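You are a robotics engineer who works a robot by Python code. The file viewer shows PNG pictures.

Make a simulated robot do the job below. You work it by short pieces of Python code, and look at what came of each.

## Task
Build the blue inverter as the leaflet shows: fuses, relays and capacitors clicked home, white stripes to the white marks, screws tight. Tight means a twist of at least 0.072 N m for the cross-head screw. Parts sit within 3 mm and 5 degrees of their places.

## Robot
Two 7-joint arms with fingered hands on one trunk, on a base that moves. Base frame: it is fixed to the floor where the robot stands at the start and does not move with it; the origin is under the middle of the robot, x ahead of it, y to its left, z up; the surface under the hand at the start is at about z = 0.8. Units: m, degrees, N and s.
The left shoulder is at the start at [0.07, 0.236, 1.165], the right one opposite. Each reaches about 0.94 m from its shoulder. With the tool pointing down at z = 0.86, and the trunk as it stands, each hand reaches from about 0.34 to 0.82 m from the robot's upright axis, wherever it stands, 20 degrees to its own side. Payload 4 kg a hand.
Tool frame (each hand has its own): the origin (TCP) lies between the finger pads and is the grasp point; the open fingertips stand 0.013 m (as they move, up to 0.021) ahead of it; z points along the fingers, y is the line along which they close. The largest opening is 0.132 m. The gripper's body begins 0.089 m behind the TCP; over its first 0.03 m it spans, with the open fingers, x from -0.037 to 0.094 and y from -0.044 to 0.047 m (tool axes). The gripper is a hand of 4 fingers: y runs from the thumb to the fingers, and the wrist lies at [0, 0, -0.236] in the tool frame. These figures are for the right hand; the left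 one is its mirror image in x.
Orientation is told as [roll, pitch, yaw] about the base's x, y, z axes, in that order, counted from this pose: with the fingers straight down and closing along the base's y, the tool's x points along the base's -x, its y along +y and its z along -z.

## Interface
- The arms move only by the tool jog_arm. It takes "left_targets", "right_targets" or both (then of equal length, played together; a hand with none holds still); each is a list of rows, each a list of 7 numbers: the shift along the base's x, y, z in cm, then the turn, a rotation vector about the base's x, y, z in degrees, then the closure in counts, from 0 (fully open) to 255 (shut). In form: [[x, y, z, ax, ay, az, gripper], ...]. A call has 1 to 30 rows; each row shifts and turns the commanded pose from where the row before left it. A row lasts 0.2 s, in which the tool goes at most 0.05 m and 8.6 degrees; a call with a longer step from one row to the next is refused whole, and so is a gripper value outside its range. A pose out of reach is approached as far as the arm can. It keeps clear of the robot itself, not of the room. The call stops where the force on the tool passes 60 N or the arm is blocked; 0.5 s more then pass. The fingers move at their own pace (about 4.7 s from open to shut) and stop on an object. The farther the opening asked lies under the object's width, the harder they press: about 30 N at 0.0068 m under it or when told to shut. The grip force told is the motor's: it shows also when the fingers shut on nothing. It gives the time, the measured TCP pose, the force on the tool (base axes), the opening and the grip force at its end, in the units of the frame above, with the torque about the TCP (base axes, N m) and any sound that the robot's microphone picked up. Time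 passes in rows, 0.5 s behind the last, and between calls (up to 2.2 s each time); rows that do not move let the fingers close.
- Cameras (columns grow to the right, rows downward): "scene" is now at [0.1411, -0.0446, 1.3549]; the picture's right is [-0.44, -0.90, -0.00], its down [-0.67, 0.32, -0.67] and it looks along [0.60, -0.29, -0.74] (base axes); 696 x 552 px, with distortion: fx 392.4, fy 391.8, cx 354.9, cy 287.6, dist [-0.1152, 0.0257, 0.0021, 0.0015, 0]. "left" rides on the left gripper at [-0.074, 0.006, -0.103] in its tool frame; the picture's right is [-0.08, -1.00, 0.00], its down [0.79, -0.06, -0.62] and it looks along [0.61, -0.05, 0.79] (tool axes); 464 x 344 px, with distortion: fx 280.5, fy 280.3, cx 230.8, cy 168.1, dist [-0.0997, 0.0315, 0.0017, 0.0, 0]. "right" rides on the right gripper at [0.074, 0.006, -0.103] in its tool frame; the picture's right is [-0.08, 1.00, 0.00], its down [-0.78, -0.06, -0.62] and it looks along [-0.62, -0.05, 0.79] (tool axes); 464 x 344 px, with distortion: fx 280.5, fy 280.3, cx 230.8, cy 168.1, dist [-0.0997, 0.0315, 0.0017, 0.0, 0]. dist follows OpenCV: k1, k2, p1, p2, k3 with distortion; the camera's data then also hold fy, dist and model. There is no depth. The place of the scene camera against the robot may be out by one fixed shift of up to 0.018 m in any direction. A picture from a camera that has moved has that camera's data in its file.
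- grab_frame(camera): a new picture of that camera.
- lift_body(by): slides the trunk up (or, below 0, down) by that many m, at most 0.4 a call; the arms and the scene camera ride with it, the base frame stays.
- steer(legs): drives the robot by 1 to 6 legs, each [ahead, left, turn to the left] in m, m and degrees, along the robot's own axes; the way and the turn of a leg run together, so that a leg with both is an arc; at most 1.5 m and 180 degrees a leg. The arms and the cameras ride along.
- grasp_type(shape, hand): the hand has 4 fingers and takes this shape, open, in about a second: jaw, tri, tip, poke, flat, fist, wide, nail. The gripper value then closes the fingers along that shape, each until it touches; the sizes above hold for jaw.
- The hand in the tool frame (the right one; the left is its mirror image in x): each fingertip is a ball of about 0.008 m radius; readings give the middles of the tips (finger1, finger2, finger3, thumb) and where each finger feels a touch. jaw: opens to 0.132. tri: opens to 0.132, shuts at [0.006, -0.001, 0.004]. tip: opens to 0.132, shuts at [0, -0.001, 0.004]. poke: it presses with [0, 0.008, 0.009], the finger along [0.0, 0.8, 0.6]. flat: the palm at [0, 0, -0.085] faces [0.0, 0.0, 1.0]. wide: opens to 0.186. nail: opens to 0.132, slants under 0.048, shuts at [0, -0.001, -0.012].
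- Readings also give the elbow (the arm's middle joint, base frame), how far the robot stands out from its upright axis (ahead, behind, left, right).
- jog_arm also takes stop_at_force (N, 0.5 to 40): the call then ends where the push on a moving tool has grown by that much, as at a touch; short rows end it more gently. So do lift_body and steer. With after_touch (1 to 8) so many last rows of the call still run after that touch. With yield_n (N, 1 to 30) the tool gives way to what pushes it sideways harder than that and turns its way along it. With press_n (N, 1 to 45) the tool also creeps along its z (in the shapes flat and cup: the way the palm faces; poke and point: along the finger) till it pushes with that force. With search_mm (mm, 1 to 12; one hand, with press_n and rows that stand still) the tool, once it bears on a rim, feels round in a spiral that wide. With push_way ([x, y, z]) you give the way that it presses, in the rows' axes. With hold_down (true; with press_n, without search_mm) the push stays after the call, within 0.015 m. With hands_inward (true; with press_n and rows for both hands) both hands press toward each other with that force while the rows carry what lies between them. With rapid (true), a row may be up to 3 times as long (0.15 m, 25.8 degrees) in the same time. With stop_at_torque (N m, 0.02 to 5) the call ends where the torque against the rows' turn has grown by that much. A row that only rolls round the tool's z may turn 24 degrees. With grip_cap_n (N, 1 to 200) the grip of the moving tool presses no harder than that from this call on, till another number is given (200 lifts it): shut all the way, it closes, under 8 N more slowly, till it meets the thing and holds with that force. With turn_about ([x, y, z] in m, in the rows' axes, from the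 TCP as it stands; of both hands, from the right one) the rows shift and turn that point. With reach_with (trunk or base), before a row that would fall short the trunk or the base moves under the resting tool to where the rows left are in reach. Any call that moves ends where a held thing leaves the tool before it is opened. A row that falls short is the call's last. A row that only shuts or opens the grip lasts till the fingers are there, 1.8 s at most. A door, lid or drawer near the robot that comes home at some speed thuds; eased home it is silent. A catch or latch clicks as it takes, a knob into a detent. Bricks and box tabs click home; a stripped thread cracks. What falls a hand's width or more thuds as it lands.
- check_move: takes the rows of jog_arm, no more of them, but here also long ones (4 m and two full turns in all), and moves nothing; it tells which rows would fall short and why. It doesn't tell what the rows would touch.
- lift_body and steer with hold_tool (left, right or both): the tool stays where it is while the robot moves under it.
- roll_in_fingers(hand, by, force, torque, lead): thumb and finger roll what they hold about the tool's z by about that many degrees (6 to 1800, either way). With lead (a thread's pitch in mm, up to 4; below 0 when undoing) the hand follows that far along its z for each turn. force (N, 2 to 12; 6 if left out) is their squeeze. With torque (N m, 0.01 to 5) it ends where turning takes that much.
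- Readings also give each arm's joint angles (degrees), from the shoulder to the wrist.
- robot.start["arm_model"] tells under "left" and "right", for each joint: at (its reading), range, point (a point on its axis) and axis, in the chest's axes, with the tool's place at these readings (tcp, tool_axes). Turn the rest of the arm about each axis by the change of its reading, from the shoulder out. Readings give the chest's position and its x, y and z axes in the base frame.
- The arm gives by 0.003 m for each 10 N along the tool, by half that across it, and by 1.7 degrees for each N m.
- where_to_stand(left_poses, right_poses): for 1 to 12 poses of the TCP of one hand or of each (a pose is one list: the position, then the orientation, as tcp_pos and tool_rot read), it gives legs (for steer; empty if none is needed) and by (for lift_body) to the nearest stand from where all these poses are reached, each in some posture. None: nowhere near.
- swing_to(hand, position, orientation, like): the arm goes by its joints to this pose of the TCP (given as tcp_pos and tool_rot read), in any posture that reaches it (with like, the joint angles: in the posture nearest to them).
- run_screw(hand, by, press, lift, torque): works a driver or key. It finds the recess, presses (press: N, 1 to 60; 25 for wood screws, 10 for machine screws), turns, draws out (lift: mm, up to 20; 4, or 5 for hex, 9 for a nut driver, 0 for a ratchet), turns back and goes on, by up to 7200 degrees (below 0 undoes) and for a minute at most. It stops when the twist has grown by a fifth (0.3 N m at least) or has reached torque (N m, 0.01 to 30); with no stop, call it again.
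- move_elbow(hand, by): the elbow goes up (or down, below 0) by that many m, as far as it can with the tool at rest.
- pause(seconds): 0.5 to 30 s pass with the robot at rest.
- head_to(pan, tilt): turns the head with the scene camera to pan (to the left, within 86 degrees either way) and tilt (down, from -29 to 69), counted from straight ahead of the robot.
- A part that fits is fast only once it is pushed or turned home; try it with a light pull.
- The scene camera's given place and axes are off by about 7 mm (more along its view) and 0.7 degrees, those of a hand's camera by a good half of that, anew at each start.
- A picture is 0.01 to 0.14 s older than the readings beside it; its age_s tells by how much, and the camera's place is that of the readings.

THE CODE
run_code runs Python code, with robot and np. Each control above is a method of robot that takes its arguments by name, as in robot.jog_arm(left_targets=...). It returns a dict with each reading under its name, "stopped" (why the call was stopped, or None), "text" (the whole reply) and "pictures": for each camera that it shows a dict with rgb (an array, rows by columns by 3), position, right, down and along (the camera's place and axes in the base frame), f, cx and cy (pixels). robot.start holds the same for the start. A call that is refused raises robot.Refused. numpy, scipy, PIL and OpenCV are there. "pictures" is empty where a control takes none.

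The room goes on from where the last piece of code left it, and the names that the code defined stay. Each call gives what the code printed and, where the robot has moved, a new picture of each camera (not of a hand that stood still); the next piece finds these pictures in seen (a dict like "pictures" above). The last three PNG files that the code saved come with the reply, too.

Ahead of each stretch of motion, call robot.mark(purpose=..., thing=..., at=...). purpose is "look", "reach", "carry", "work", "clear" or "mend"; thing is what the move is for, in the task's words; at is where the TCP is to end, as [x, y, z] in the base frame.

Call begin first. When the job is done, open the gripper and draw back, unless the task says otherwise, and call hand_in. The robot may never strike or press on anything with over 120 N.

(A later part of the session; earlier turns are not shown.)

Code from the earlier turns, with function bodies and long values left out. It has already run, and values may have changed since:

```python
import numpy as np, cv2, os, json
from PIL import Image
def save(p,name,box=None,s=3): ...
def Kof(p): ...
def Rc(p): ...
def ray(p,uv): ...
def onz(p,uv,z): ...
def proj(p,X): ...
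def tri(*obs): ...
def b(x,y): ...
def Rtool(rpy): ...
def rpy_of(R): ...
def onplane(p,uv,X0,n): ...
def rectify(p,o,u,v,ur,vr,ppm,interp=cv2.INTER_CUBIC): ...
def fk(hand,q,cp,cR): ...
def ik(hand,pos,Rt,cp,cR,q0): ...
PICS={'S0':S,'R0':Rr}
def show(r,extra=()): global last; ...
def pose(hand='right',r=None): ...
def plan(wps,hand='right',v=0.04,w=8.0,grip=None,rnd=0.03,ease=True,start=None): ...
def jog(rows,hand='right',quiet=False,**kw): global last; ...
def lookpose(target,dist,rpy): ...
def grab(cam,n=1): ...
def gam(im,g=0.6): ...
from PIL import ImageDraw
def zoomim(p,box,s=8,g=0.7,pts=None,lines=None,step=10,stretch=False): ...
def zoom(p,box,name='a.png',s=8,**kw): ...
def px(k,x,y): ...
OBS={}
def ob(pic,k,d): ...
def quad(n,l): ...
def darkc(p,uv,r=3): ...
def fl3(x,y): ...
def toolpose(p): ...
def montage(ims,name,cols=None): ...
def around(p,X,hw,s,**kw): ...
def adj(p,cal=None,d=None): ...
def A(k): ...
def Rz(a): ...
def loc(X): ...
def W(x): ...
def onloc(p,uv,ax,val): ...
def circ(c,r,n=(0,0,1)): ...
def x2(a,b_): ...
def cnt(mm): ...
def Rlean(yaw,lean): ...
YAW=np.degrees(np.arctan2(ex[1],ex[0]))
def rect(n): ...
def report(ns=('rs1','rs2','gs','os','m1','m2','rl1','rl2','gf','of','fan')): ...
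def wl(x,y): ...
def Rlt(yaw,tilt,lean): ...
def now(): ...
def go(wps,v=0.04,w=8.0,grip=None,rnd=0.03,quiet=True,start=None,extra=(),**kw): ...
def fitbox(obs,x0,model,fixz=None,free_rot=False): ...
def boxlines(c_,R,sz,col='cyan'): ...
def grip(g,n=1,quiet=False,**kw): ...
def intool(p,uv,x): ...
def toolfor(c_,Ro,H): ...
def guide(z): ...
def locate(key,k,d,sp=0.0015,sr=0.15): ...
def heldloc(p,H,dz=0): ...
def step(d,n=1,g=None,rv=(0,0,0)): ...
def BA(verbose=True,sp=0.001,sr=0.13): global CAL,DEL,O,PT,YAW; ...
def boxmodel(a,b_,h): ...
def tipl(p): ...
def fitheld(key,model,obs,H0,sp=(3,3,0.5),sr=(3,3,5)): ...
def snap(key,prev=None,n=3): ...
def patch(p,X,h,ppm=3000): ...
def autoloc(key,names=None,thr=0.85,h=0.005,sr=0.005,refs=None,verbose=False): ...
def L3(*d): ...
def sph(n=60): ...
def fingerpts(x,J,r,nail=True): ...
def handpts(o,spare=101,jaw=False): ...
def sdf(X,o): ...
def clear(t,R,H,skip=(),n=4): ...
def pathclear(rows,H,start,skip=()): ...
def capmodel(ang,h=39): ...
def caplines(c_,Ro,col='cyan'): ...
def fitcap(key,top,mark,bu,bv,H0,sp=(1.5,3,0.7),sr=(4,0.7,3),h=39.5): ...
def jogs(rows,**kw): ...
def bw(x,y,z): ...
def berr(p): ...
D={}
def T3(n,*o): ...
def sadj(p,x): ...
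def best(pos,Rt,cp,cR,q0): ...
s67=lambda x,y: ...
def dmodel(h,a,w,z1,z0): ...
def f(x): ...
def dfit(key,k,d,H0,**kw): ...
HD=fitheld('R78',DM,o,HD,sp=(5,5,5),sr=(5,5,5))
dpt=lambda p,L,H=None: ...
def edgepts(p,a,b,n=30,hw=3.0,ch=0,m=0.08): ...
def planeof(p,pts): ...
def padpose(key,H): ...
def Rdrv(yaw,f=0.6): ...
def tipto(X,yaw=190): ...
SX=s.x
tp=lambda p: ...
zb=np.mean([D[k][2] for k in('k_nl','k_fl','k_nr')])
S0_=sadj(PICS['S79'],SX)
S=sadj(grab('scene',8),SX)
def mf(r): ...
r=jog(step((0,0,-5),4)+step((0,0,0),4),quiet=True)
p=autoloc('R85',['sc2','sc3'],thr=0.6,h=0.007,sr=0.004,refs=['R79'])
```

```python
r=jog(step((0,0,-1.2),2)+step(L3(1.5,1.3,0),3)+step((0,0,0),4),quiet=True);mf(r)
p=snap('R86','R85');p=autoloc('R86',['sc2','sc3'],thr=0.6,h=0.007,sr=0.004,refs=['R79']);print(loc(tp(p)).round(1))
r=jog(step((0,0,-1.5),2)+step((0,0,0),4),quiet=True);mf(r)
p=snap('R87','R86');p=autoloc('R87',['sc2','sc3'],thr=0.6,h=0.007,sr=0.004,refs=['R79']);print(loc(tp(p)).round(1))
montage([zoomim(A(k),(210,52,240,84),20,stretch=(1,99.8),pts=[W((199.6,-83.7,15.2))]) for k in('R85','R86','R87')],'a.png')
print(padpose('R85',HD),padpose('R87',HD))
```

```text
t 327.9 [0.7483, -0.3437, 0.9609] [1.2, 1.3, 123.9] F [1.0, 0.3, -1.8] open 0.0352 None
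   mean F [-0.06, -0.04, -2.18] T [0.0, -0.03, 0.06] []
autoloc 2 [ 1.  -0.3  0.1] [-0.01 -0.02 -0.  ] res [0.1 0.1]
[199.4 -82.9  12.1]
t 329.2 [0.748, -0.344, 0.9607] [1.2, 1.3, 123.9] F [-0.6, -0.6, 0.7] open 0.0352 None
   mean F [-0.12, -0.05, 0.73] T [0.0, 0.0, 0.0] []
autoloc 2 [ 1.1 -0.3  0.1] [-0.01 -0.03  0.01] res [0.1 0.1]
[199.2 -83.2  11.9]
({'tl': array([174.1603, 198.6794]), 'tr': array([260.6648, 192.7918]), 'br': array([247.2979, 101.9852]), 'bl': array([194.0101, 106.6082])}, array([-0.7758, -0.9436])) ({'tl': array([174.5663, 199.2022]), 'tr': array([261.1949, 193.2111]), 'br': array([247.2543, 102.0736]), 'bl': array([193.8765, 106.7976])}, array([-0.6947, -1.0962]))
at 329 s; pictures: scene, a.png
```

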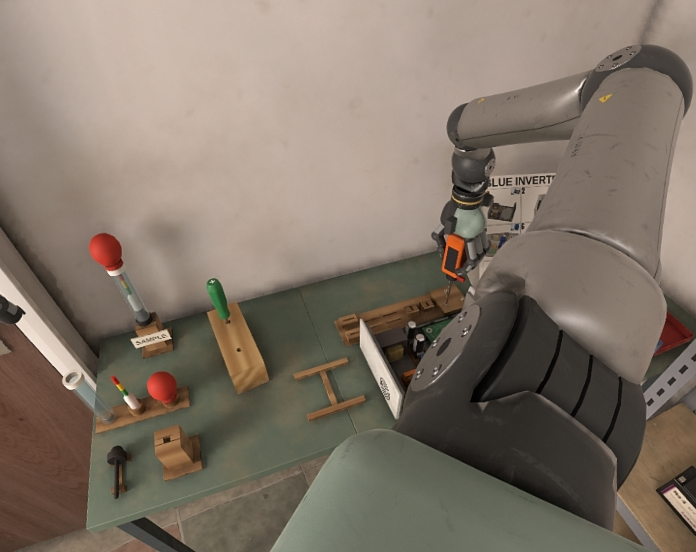

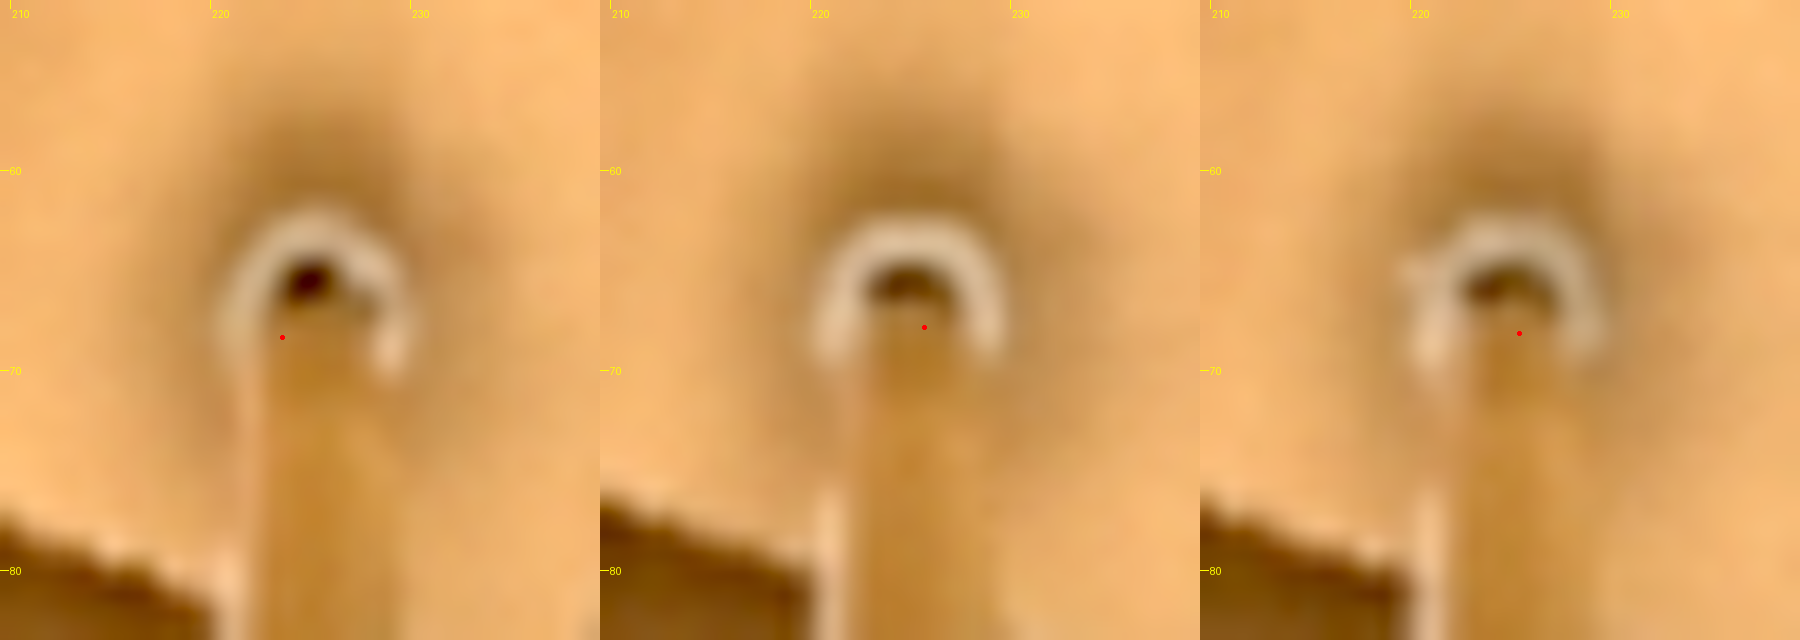

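```python
TIP=np.array([-0.9,-3.1,148.5])/1000
def twist(deg,n,d=(0,0,0)):
    t,R=now();rows=[];v=R@TIP
    for i in range(n):
        v2=Rz(deg/n)@v;rows.append([float(x) for x in(*((v-v2)*100+np.array(d)/10/n),0,0,deg/n,255)]);v=v2
    return rows
print(loc(tp(p)).round(1))
r=jog(twist(33,6)+step((0,0,0),3),quiet=True);mf(r)
p=snap('R88','R87');p=autoloc('R88',['sc2','sc3'],thr=0.6,h=0.007,sr=0.004,refs=['R79']);print(loc(tp(p)).round(1))
d=(W((199.6,-83.7,0))-tp(p))*1000;d[2]=0
r=jog(twist(33,6,d)+step((0,0,0),3),quiet=True);mf(r)
p=snap('R89','R88');p=autoloc('R89',['sc2','sc3'],thr=0.6,h=0.007,sr=0.004,refs=['R79']);print(loc(tp(p)).round(1))
montage([zoomim(A(k),(210,52,240,84),20,stretch=(1,99.8),pts=[W((199.6,-83.7,15.2))]) for k in('R87','R88','R89')],'a.png')
```

```text
[199.8 -82.9  11.9]
t 331.1 [0.7485, -0.3446, 0.9612] [1.0, 1.4, 156.9] F [0.2, -1.3, 0.6] open 0.0352 None
   mean F [-0.01, -0.23, 0.52] T [-0.04, 0.0, 0.01] []
autoloc 2 [ 0.8 -0.7  0.3] [-0.02 -0.02  0.  ] res [0.1 0.1]
[199.9 -82.6  12.5]
t 333.0 [0.7484, -0.3464, 0.9604] [1.0, 1.3, -170.0] F [0.4, 0.8, 0.0] open 0.0352 None
   mean F [-0.21, 0.15, 0.62] T [0.02, 0.02, 0.01] []
autoloc 2 [-0.1 -1.6  0.7] [-0.04  0.   -0.  ] res [0.1 0.2]
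[199.9 -83.9  12.8]
at 333 s; pictures: scene, right, a.png
```

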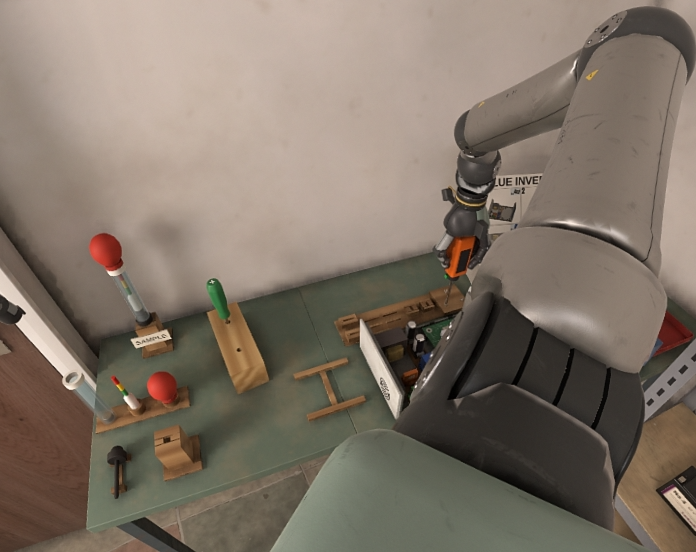

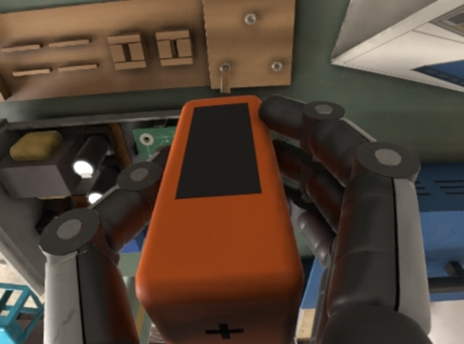

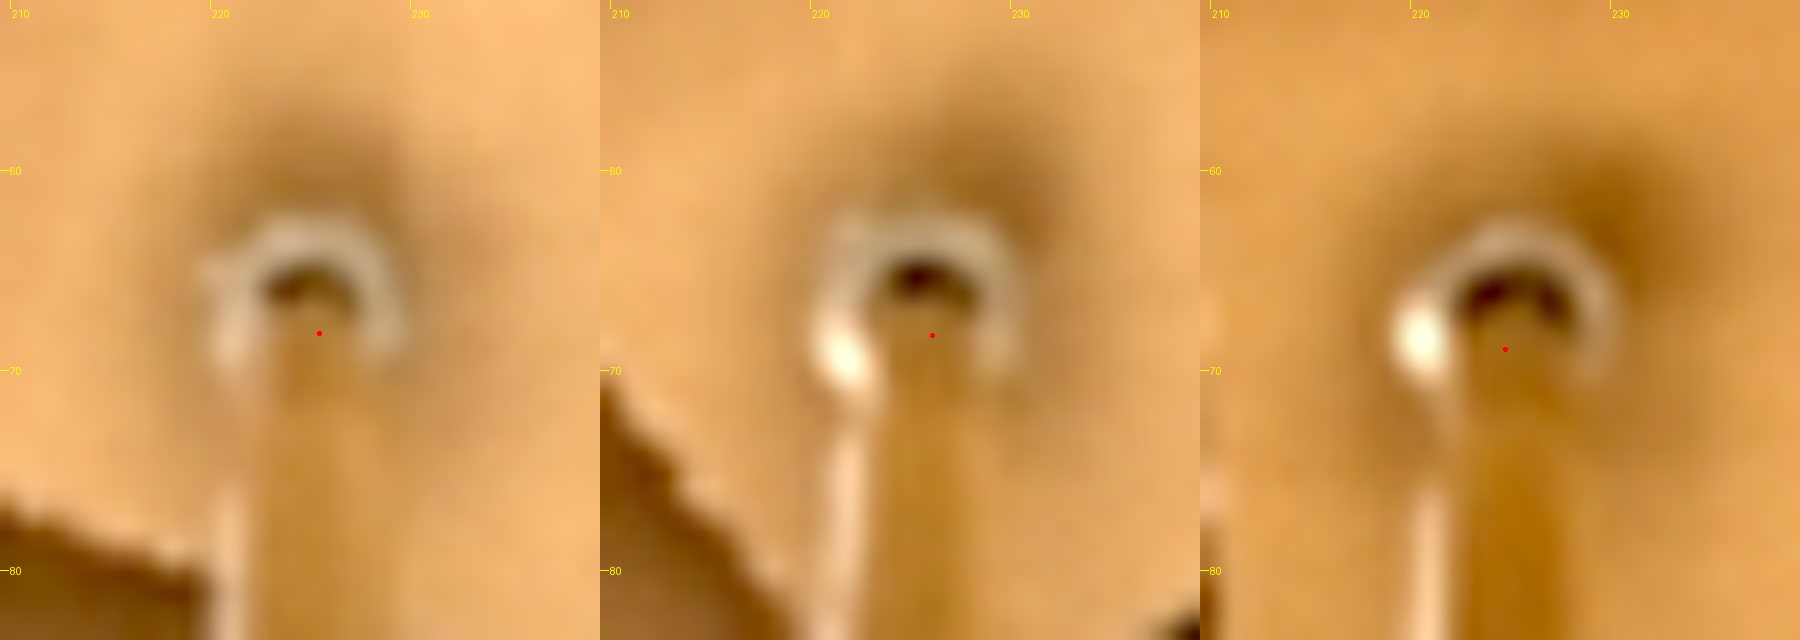

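```python
Sa=sadj(grab('scene',4),SX)
r=jog(step((0,0,3),3)+step((0,0,7),4)+step((0,0,0),3),quiet=True);mf(r)
p=snap('R90','R89');p=autoloc('R90',['sc2','sc3'],thr=0.6,h=0.007,sr=0.004,refs=['R79']);print(loc(tp(p)).round(1))
montage([zoomim(A(k),(210,52,240,84),20,stretch=(1,99.8),pts=[W((199.6,-83.7,15.2))]) for k in('R89','R90')],'a.png')
Sb=sadj(grab('scene',4),SX)
montage([zoomim(S,(435,283,470,315),20,stretch=(1,99.8)) for S in(Sa,Sb)],'b.png')
```

```text
t 335.1 [0.7478, -0.3463, 0.9684] [1.1, 1.4, -170.1] F [1.0, 0.6, -3.3] open 0.0352 None
   mean F [-0.19, -0.06, -2.65] T [-0.01, 0.0, 0.02] []
autoloc 2 [ 1.2 -1.1  0.3] [-0.03 -0.03 -0.02] res [0.3 0.2]
[200.3 -84.1  21.3]
at 335 s; pictures: scene, right, a.png, b.png
```

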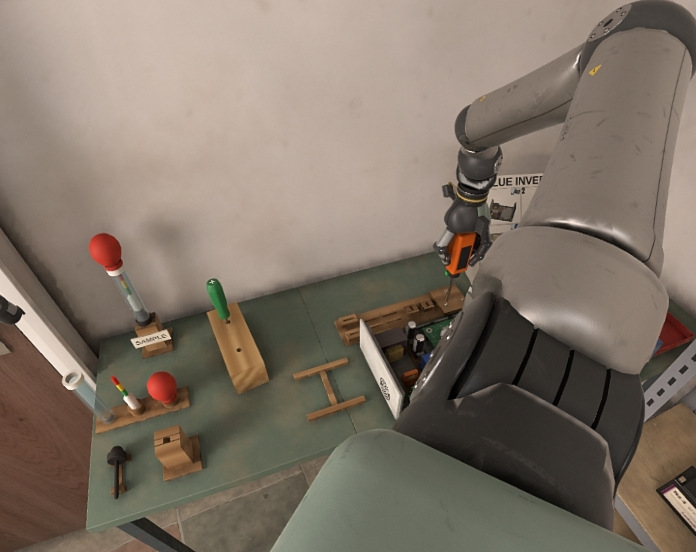

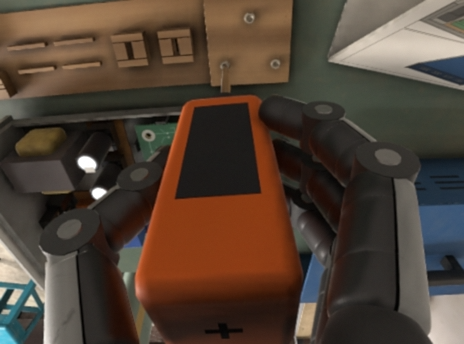

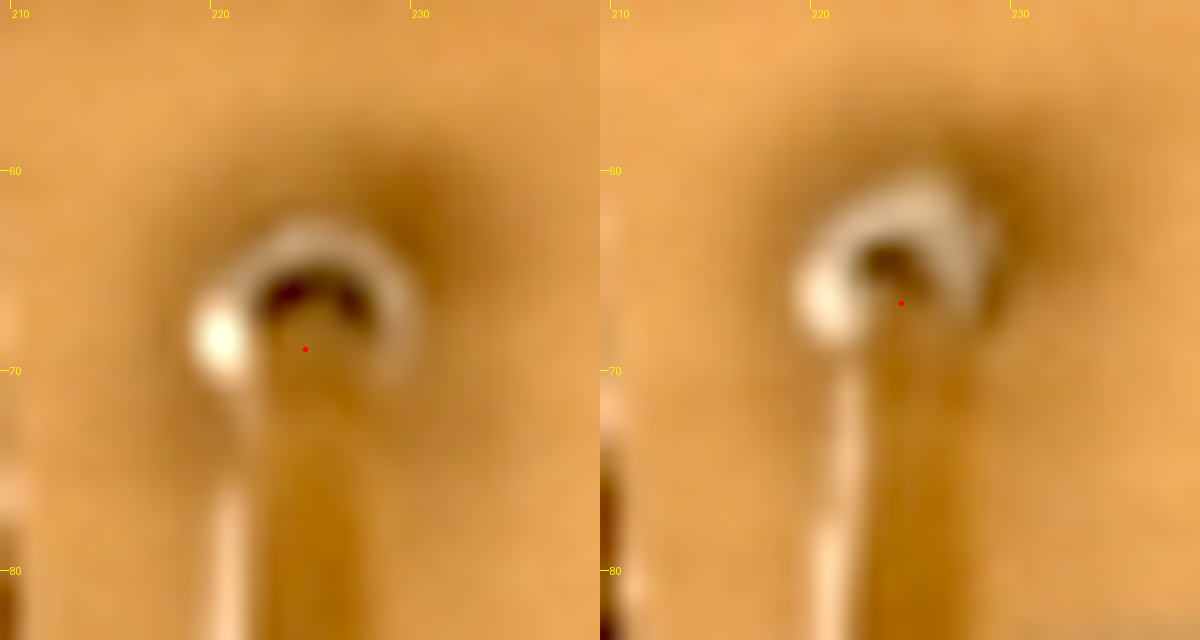

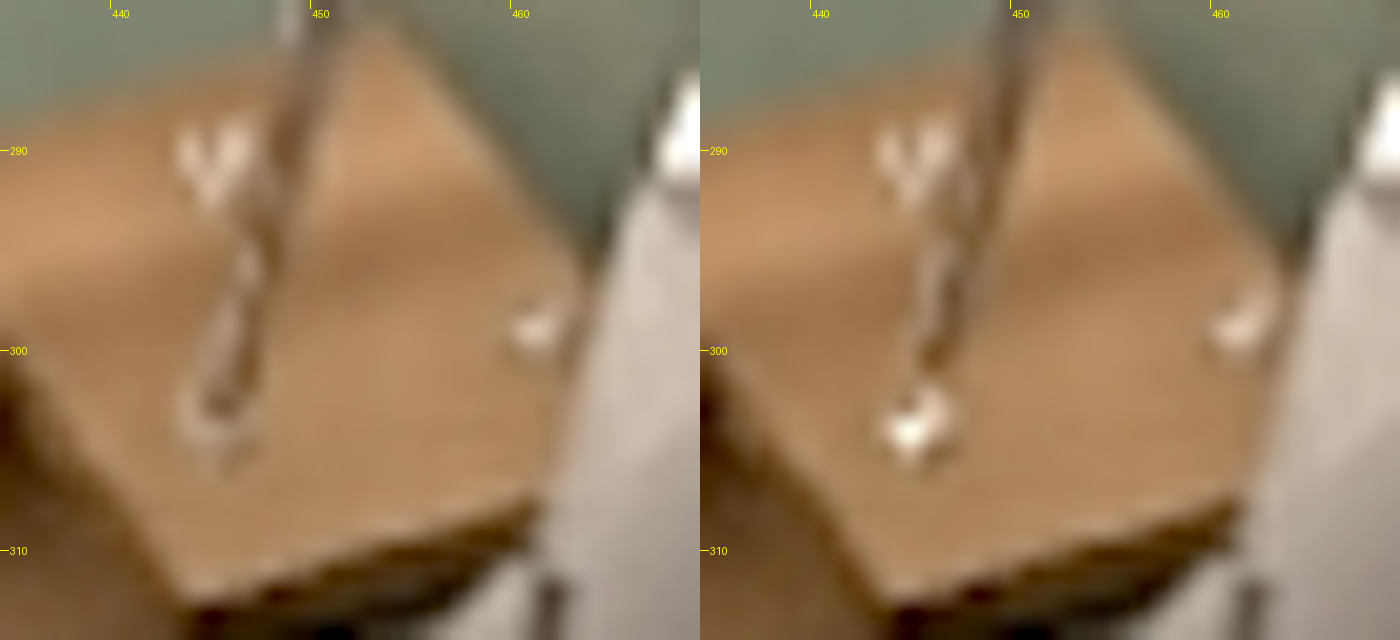

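```python
def recess(k,n,X=None,show_=None):
    q=A(k);X=(PT[n]*[1,1,0]+[0,0,0.8148]) if X is None else X
    ex,ey=Rz(YAW)[:,0],Rz(YAW)[:,1]
    im=rectify(q,X,ex,ey,(-0.007,0.007),(-0.007,0.007),25000).astype('f');lo_,hi_=np.percentile(im,(1,99));im=np.clip((im-lo_)/(hi_-lo_),0,1)*255
    I=Image.fromarray(im.astype('uint8'));d=ImageDraw.Draw(I);d.text((5,5),f"{k} {n} toolyaw {np.degrees(np.arctan2(*q['tool'][1][1::-1,0]))-YAW:.0f}",fill='red');return I
ims=[recess(k,'sc1') for k in('R40','R41','R42','R43','R79')]+[recess(k,'sc2') for k in('R40','R41','R42','R43','R79')]+[recess(k,'sc3') for k in('R79','R80','R83','R88','R90')]+[recess(k,'sc1') for k in('R83','R84','R87','R89','R90')]
montage(ims,'d.png',5)
```

```text
at 335 s; pictures: d.png
```

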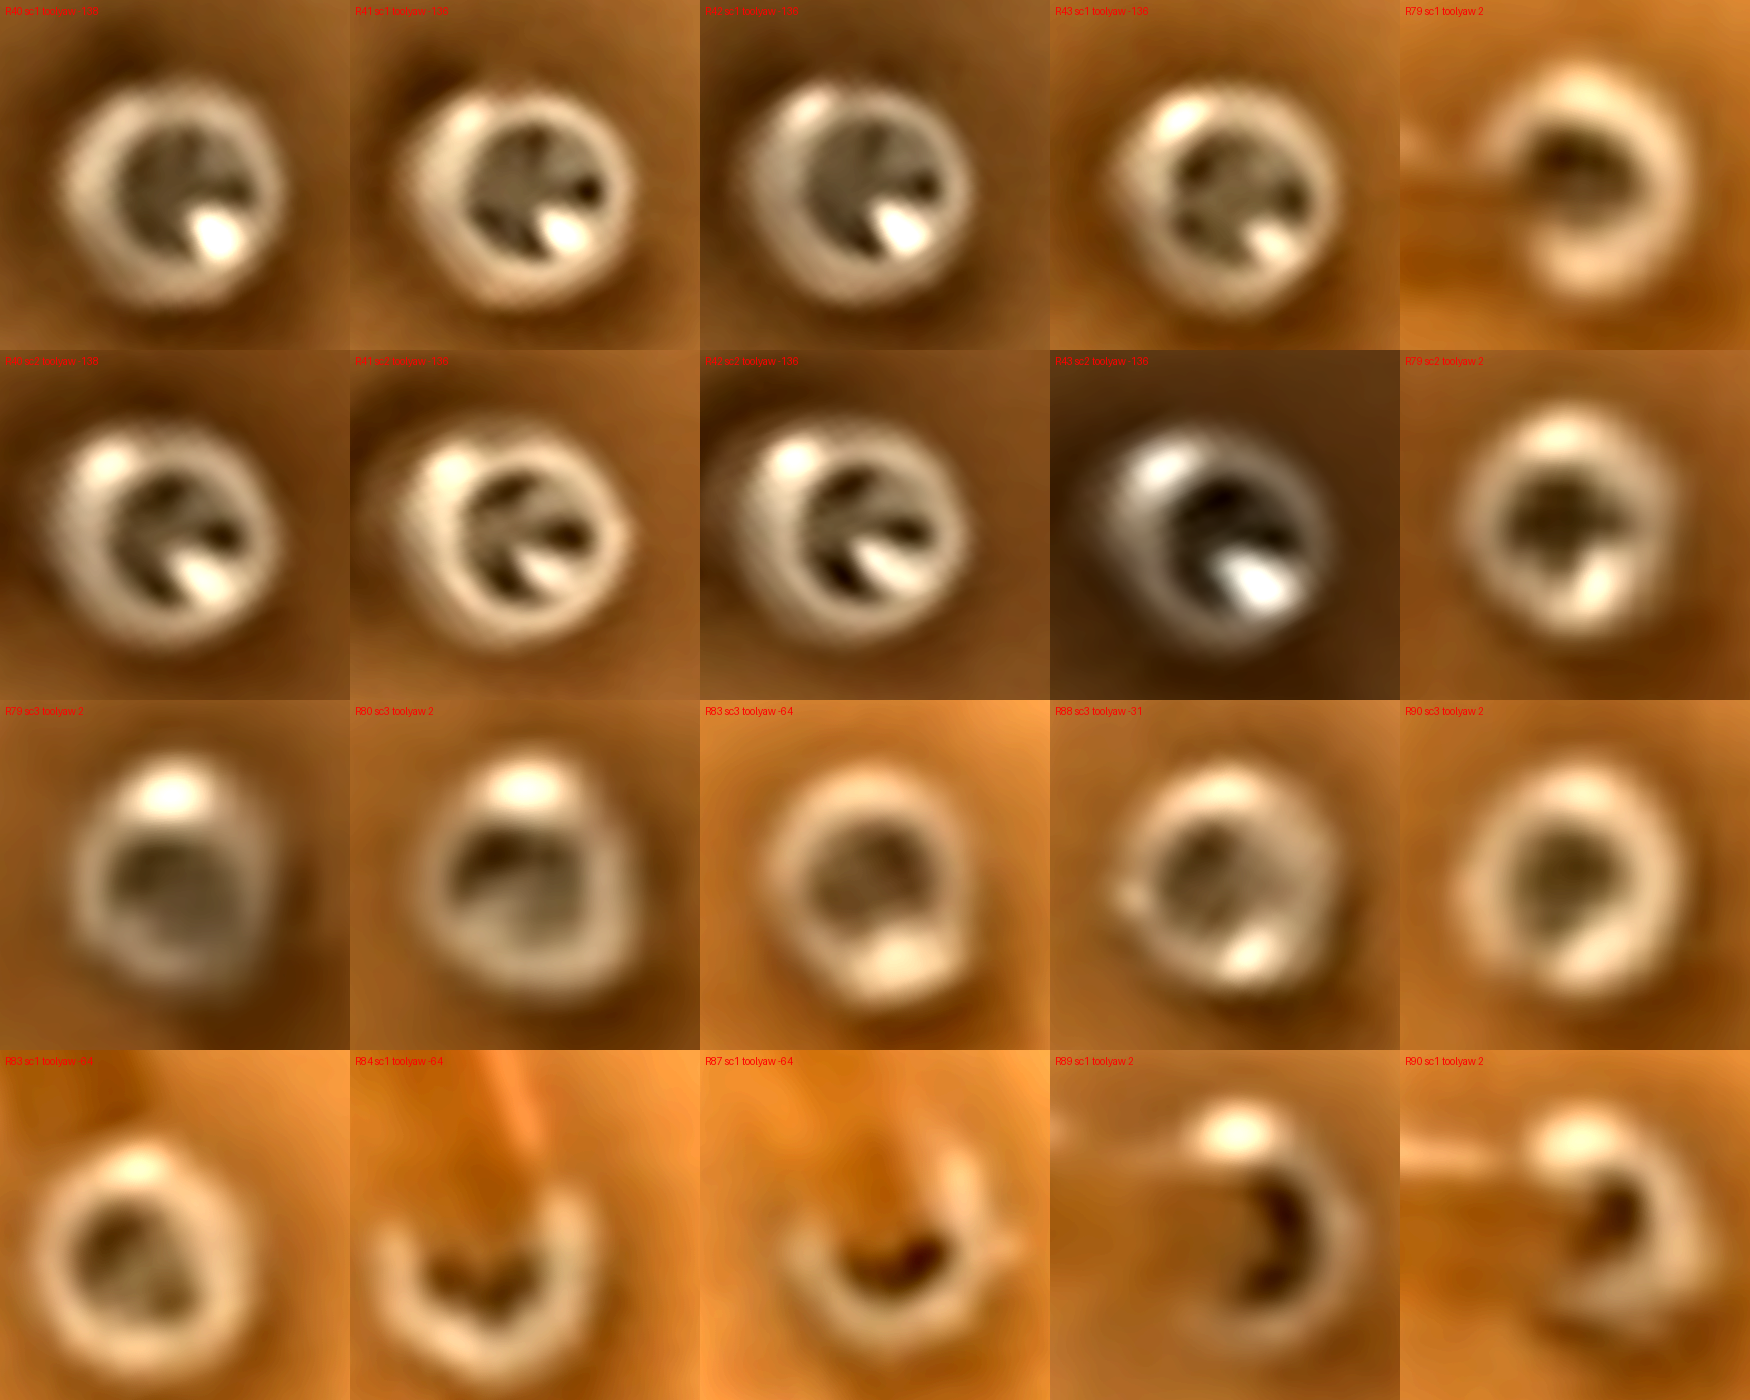

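```python
d=(W((199.7,-83.4,0))-tp(p))*1000;d[2]=-2
r=jog(twist(-45,6,d)+step((0,0,0),3),quiet=True);mf(r)
p=snap('R91','R90');p=autoloc('R91',['sc2','sc3'],thr=0.6,h=0.007,sr=0.004,refs=['R79']);print(loc(tp(p)).round(1))
d=(W((199.7,-83.5,0))-tp(p))*1000;d[2]=-3
r=jog(step(d,2)+step((0,0,-5),6)+step((0,0,0),4),quiet=True);mf(r)
p=snap('R92','R91');p=autoloc('R92',['sc2','sc3'],thr=0.6,h=0.007,sr=0.004,refs=['R79']);print(loc(tp(p)).round(1))
montage([zoomim(A(k),(210,52,240,84),20,stretch=(1,99.8),pts=[W((199.6,-83.7,15.2))]) for k in('R89','R91','R92')],'a.png')
```

```text
t 337.0 [0.7483, -0.3444, 0.9668] [1.1, 1.3, 145.2] F [0.3, 0.2, -3.4] open 0.0349 None
   mean F [-0.13, -0.1, -2.9] T [0.0, -0.04, -0.02] []
autoloc 2 [ 1.4 -1.4  0. ] [-0.03 -0.03 -0.01] res [0.2 0.1]
[199.3 -83.1  19.8]
t 339.5 [0.7482, -0.3445, 0.9616] [1.1, 1.3, 145.2] F [0.6, -0.5, 0.6] open 0.0349 None
   mean F [0.08, 0.29, -0.12] T [0.04, -0.02, 0.01] []
autoloc 2 [ 0.2 -0.8  0.3] [-0.02 -0.01  0.  ] res [0.1 0.1]
[199.2 -83.8  13.1]
at 340 s; pictures: scene, right, a.png
```

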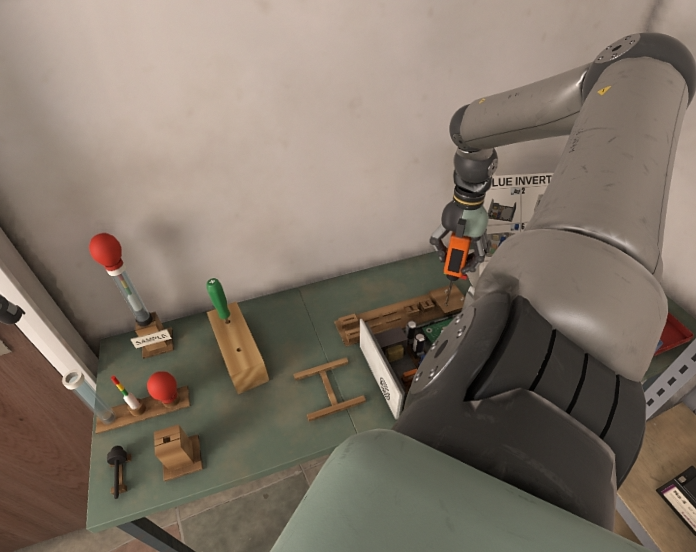

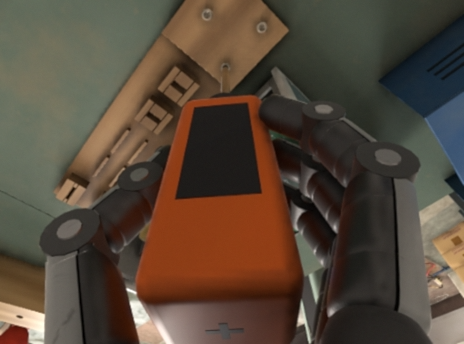

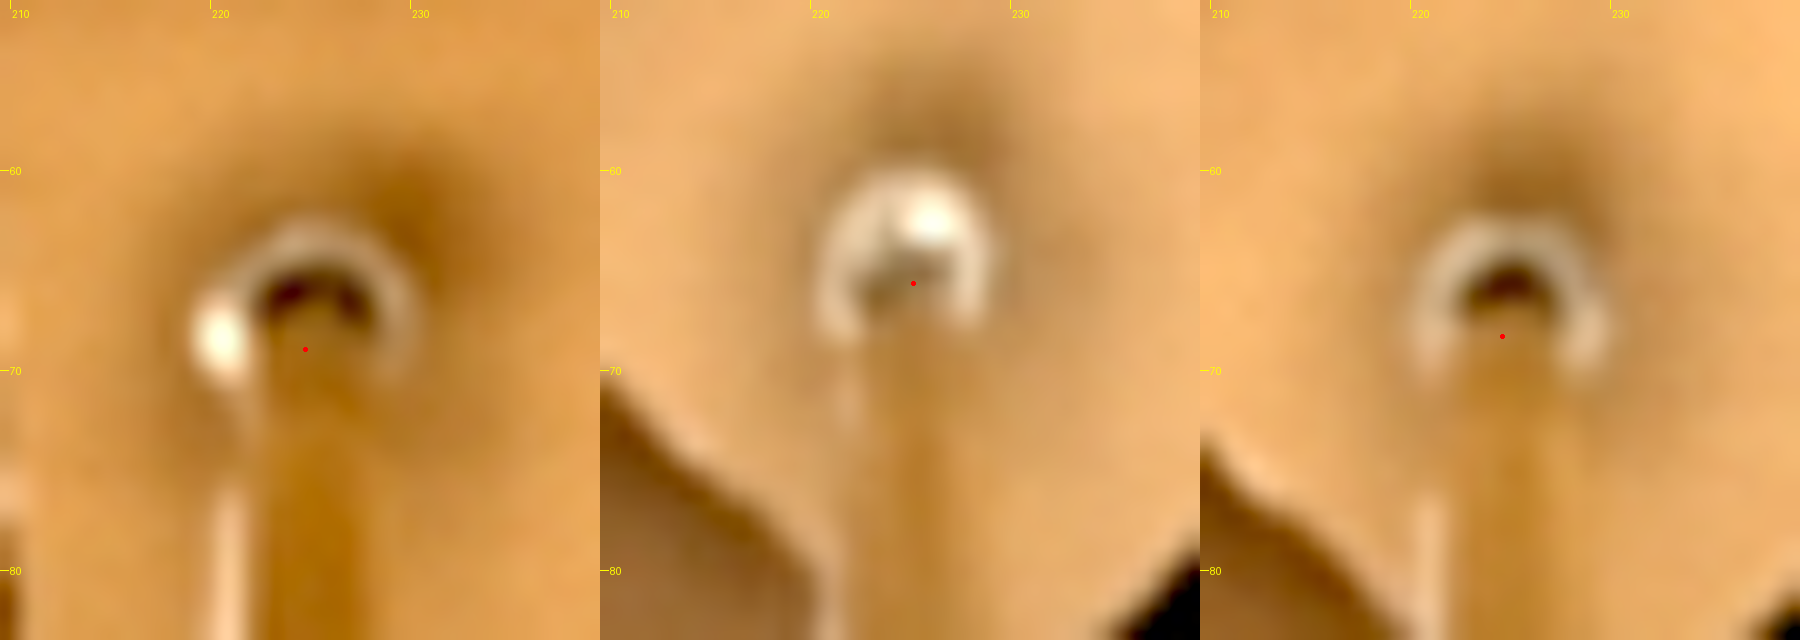

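```python
def rt(r):
    tx=r['text'];print([l for l in tx.split('\n') if not l.startswith(('left_','right_tcp','right_tool','right_force','right_shape','right_joint','right_elbow','right joints','trunk','robot','stands','chest','head','time','right_fing','right_touch'))])
r=jog(step((0,0,-2),2)+step((0,0,0),4),quiet=True);rt(r)
r=jog(step((0,0,-2.2),2)+step((0,0,0),4),quiet=True);rt(r)
p=snap('R93','R92',n=1);p=autoloc('R93',['sc2','sc3'],thr=0.6,h=0.007,sr=0.004,refs=['R79']);print(loc(tp(p)).round(1),padpose('R93',HD))
montage([zoomim(A(k),(210,52,240,84),20,stretch=(1,99.8),pts=[W((199.6,-83.7,15.2))]) for k in('R92','R93')],'a.png')
```

```text
t 340.9 [0.7493, -0.3449, 0.9606] [1.0, 1.3, 144.8] F [-0.3, 0.6, 5.4] open 0.0349 None
['right_mean force: [0.09, 0.22, 4.6]', 'right_ft_torque: [0.04, -0.04, 0.03]', 'right_opening: 0.0349', 'right_grip_force: 30.2']
t 342.2 [0.749, -0.3448, 0.9598] [1.0, 1.4, 144.8] F [-0.8, -0.2, 6.8] open 0.0352 None
['right_mean force: [-0.12, 0.13, 7.03]', 'right_ft_torque: [0.03, 0.02, 0.01]', 'right_opening: 0.0352', 'right_grip_force: 29.6']
autoloc 2 [ 0.1 -0.3  0.1] [-0.01 -0.   -0.02] res [0.1 0.1]
[200.3 -84.3  13.4] ({'tl': array([174.6029, 199.3934]), 'tr': array([261.4755, 193.1773]), 'br': array([247.3945, 102.304 ]), 'bl': array([193.9354, 107.1905])}, array([-0.8536, -1.1114]))
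at 342 s; pictures: scene, a.png
```

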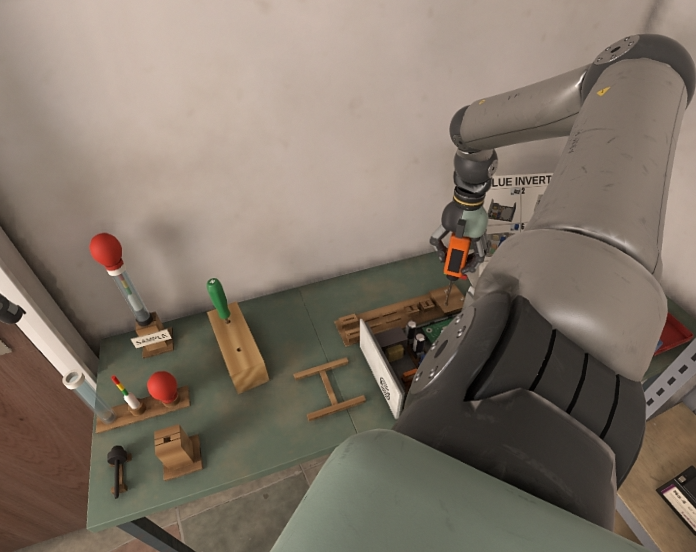

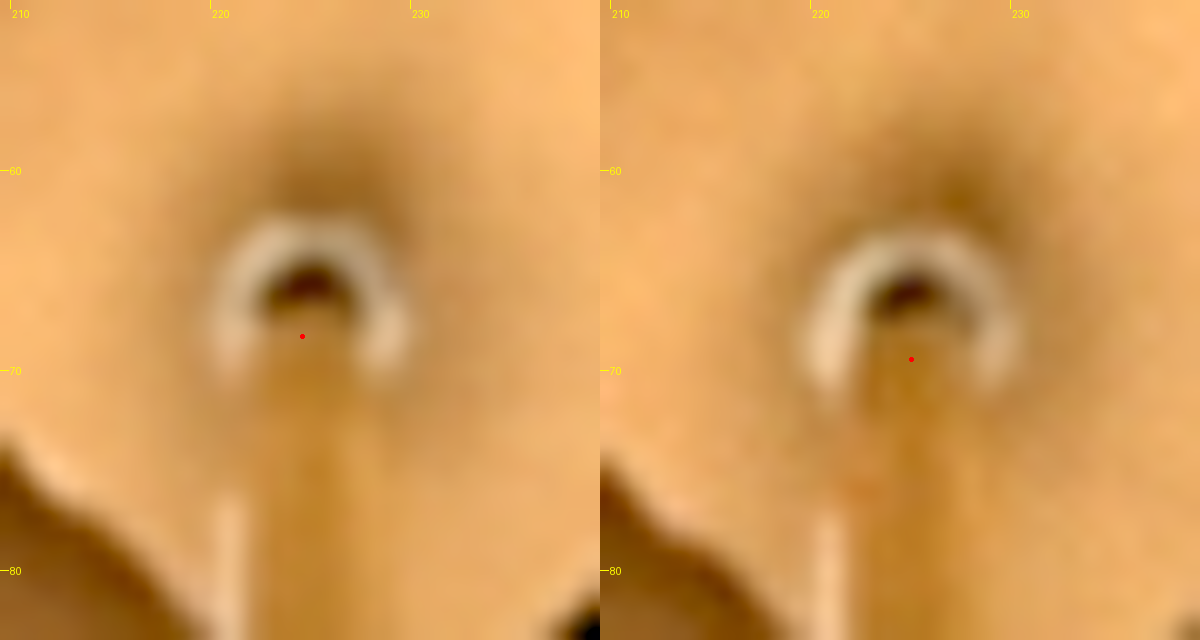

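```python
r=jog(step((0,0,-2.2),2)+step((0,0,0),3),quiet=True);rt(r)
r=jog(step((0,0,4.4),2)+step((0,0,0),4),quiet=True);rt(r)
p=snap('R94','R93');p=autoloc('R94',['sc2','sc3'],thr=0.6,h=0.007,sr=0.004,refs=['R79']);print(loc(tp(p)).round(1),padpose('R94',HD))
montage([zoomim(A(k),(210,52,240,84),20,stretch=(1,99.8),pts=[W((199.6,-83.7,15.2))]) for k in('R92','R93','R94')],'a.png')
```

```text
t 345.8 [0.749, -0.3449, 0.9595] [1.0, 1.5, 145.0] F [-0.9, -0.4, 10.3] open 0.0355 None
['right_mean force: [-0.53, -0.3, 10.84]', 'right_ft_torque: [0.0, 0.02, 0.03]', 'right_opening: 0.0355', 'right_grip_force: 30.2']
t 347.2 [0.75, -0.347, 0.9597] [1.0, 1.3, 144.9] F [0.4, 0.2, 6.8] open 0.0355 None
['right_mean force: [0.0, 0.34, 5.14]', 'right_ft_torque: [0.03, 0.01, 0.04]', 'right_opening: 0.0355', 'right_grip_force: 29.9']
autoloc 2 [ 0.2 -0.9  0.3] [-0.02 -0.   -0.02] res [0.2 0.2]
[200.5 -84.8  12.2] ({'tl': array([175.523 , 198.8774]), 'tr': array([262.4962, 192.545 ]), 'br': array([247.5391, 102.2866]), 'bl': array([194.1335, 107.2855])}, array([-1.0681, -1.3166]))
at 348 s; pictures: scene, a.png
```

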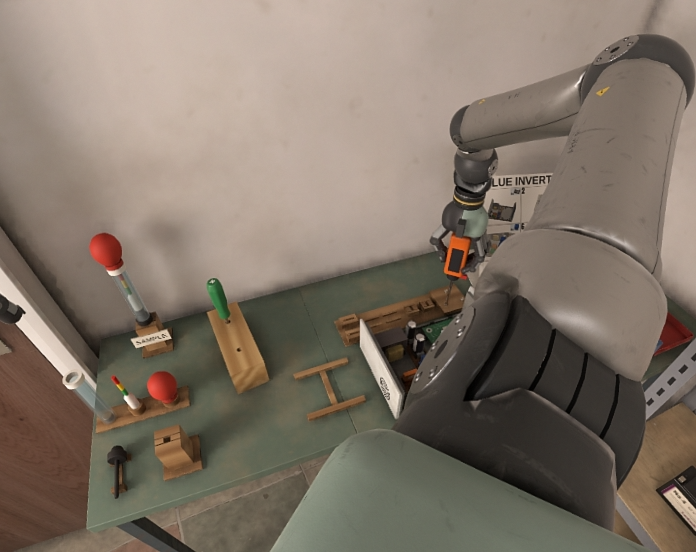

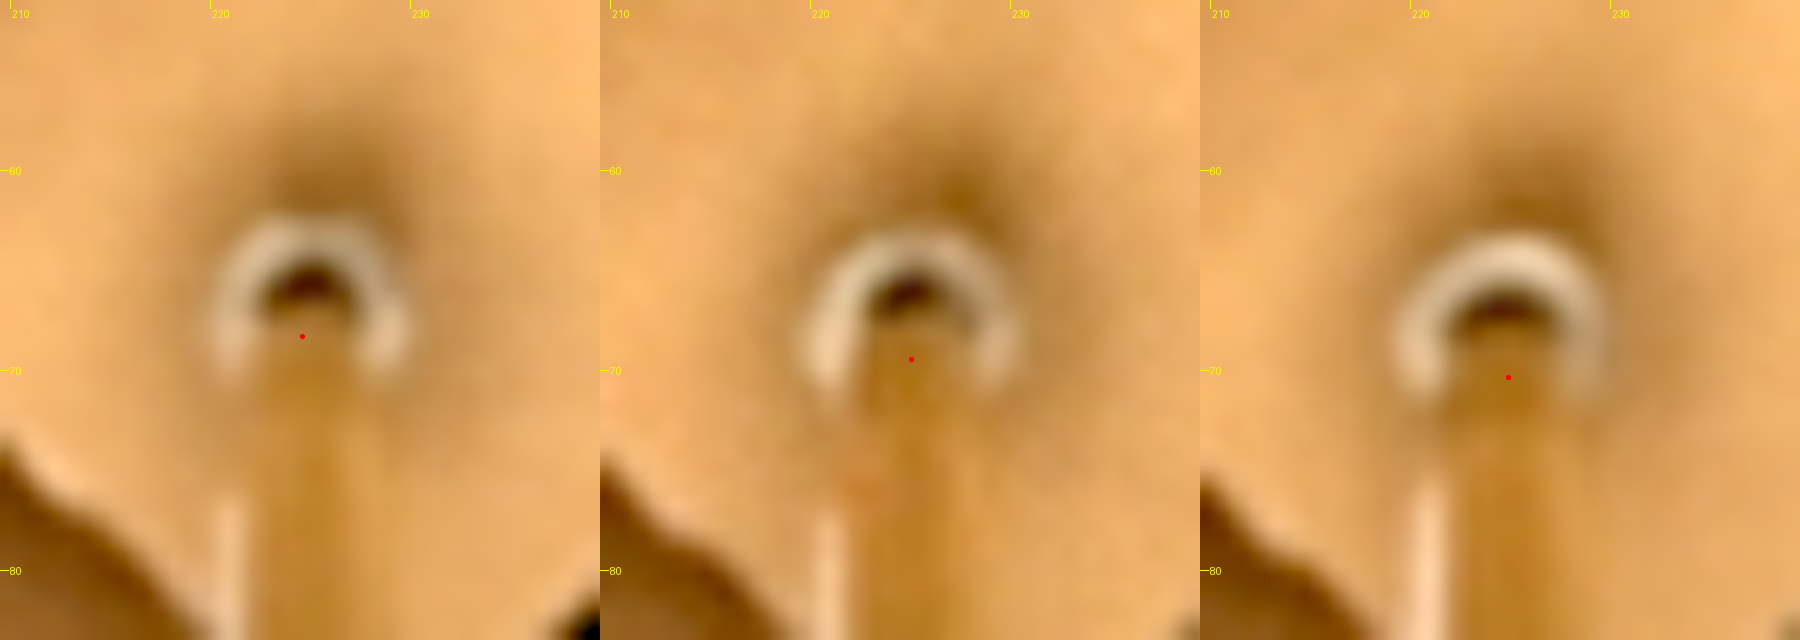

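```python
hd=onz(p,(224.6,68.9),0.8152);print(loc(hd).round(1));d=(W((199.5,-83.7,15.2))-hd)*1000
r=jog(step(d*0.8+[0,0,2.5],3)+step((0,0,2.5),3)+step((0,0,7),4)+step((0,0,0),3),quiet=True);rt(r)
p=snap('R95','R94');p=autoloc('R95',['sc2','sc3'],thr=0.6,h=0.007,sr=0.004,refs=['R79']);print(loc(tp(p)).round(1),padpose('R95',HD))
montage([zoomim(A(k),(210,52,240,84),20,stretch=(1,99.8),pts=[W((199.6,-83.7,15.2))]) for k in('R94','R95')],'a.png')
Sb=sadj(grab('scene',4),SX)
montage([zoomim(S,(435,283,470,315),20,stretch=(1,99.8)) for S in(Sa,Sb)],'b.png')
```

```text
[200.7 -84.5  15.2]
t 352.7 [0.7479, -0.3448, 0.969] [1.0, 1.1, 144.8] F [-1.0, -0.4, -3.2] open 0.0352 None
['right_mean force: [-0.04, -0.08, -3.06]', 'right_ft_torque: [0.0, 0.0, 0.02]', 'right_opening: 0.0352', 'right_grip_force: 30.3']
autoloc 2 [ 1.3 -0.2 -0.1] [-0.01 -0.03 -0.03] res [0.3 0.2]
[198.2 -83.6  21.8] ({'tl': array([175.6414, 198.8428]), 'tr': array([262.2507, 192.7389]), 'br': array([247.5946, 102.0304]), 'bl': array([194.1755, 106.841 ])}, array([-0.7078, -1.2408]))
at 353 s; pictures: scene, right, a.png, b.png
```

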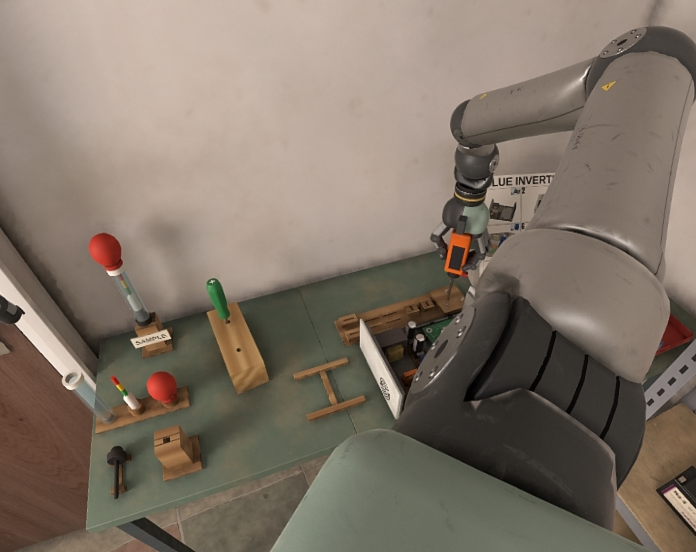

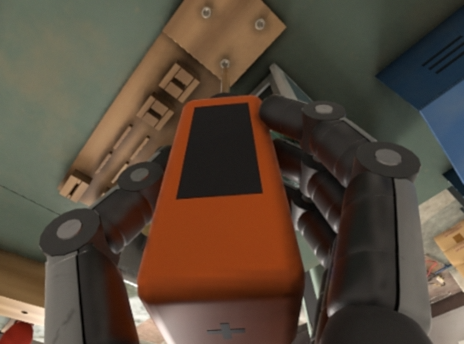

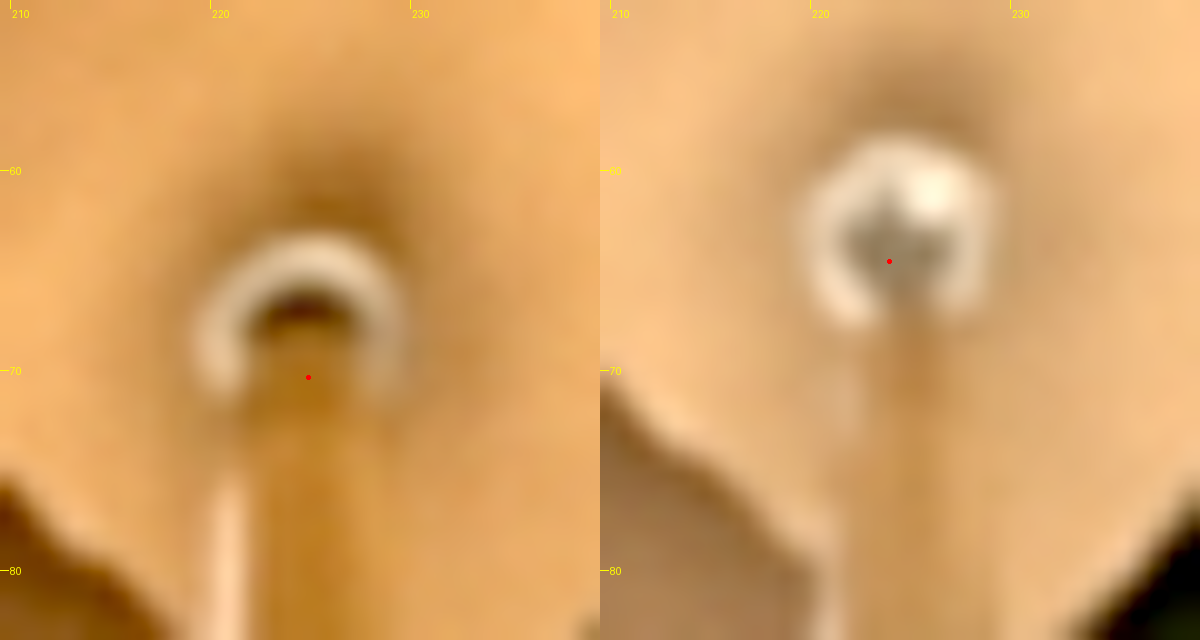

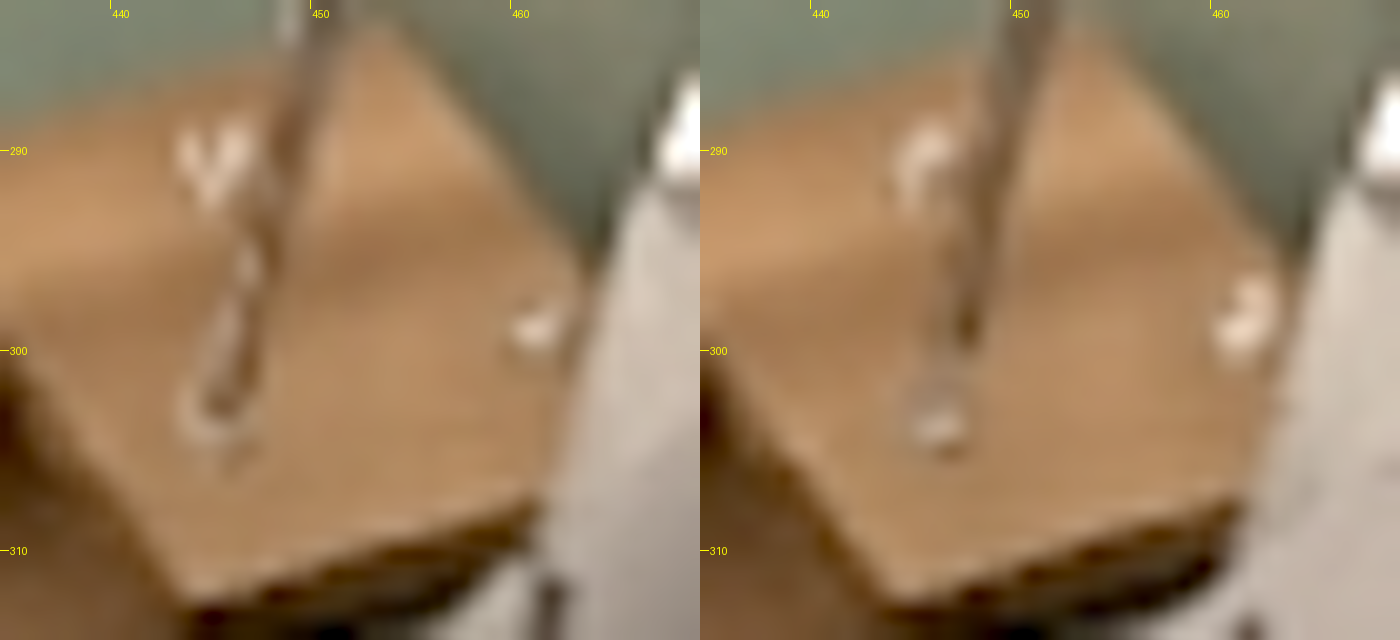

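```python
ex,ey=Rz(YAW)[:,0],Rz(YAW)[:,1]
def avgrec(n,keys):
    acc=[]
    for k in keys:
        q=A(k);X=PT[n];uv=proj(q,X)
        if not(8<uv[0]<456 and 8<uv[1]<336): continue
        im=rectify(q,X,ex,ey,(-0.007,0.007),(-0.007,0.007),30000,cv2.INTER_LANCZOS4).astype('f');acc.append(im/im.mean())
    im=np.mean(acc,0);im=im+1.2*(im-cv2.GaussianBlur(im,(0,0),22));lo_,hi_=np.percentile(im,(0.5,99.5));return Image.fromarray((np.clip((im-lo_)/(hi_-lo_),0,1)*255).astype('uint8'))
ks=[f'R{i}' for i in range(79,96)]
montage([avgrec('sc2',ks),avgrec('sc3',ks),avgrec('sc1',['R40','R41','R42','R43']),avgrec('sc2',['R40','R41','R42','R43'])],'d.png')
zoom(PICS['R1'],(0,0,464,344),'a.png',3);zoom(PICS['R2'],(0,0,464,344),'b.png',3)
```

```text
at 353 s; pictures: d.png, a.png, b.png
```

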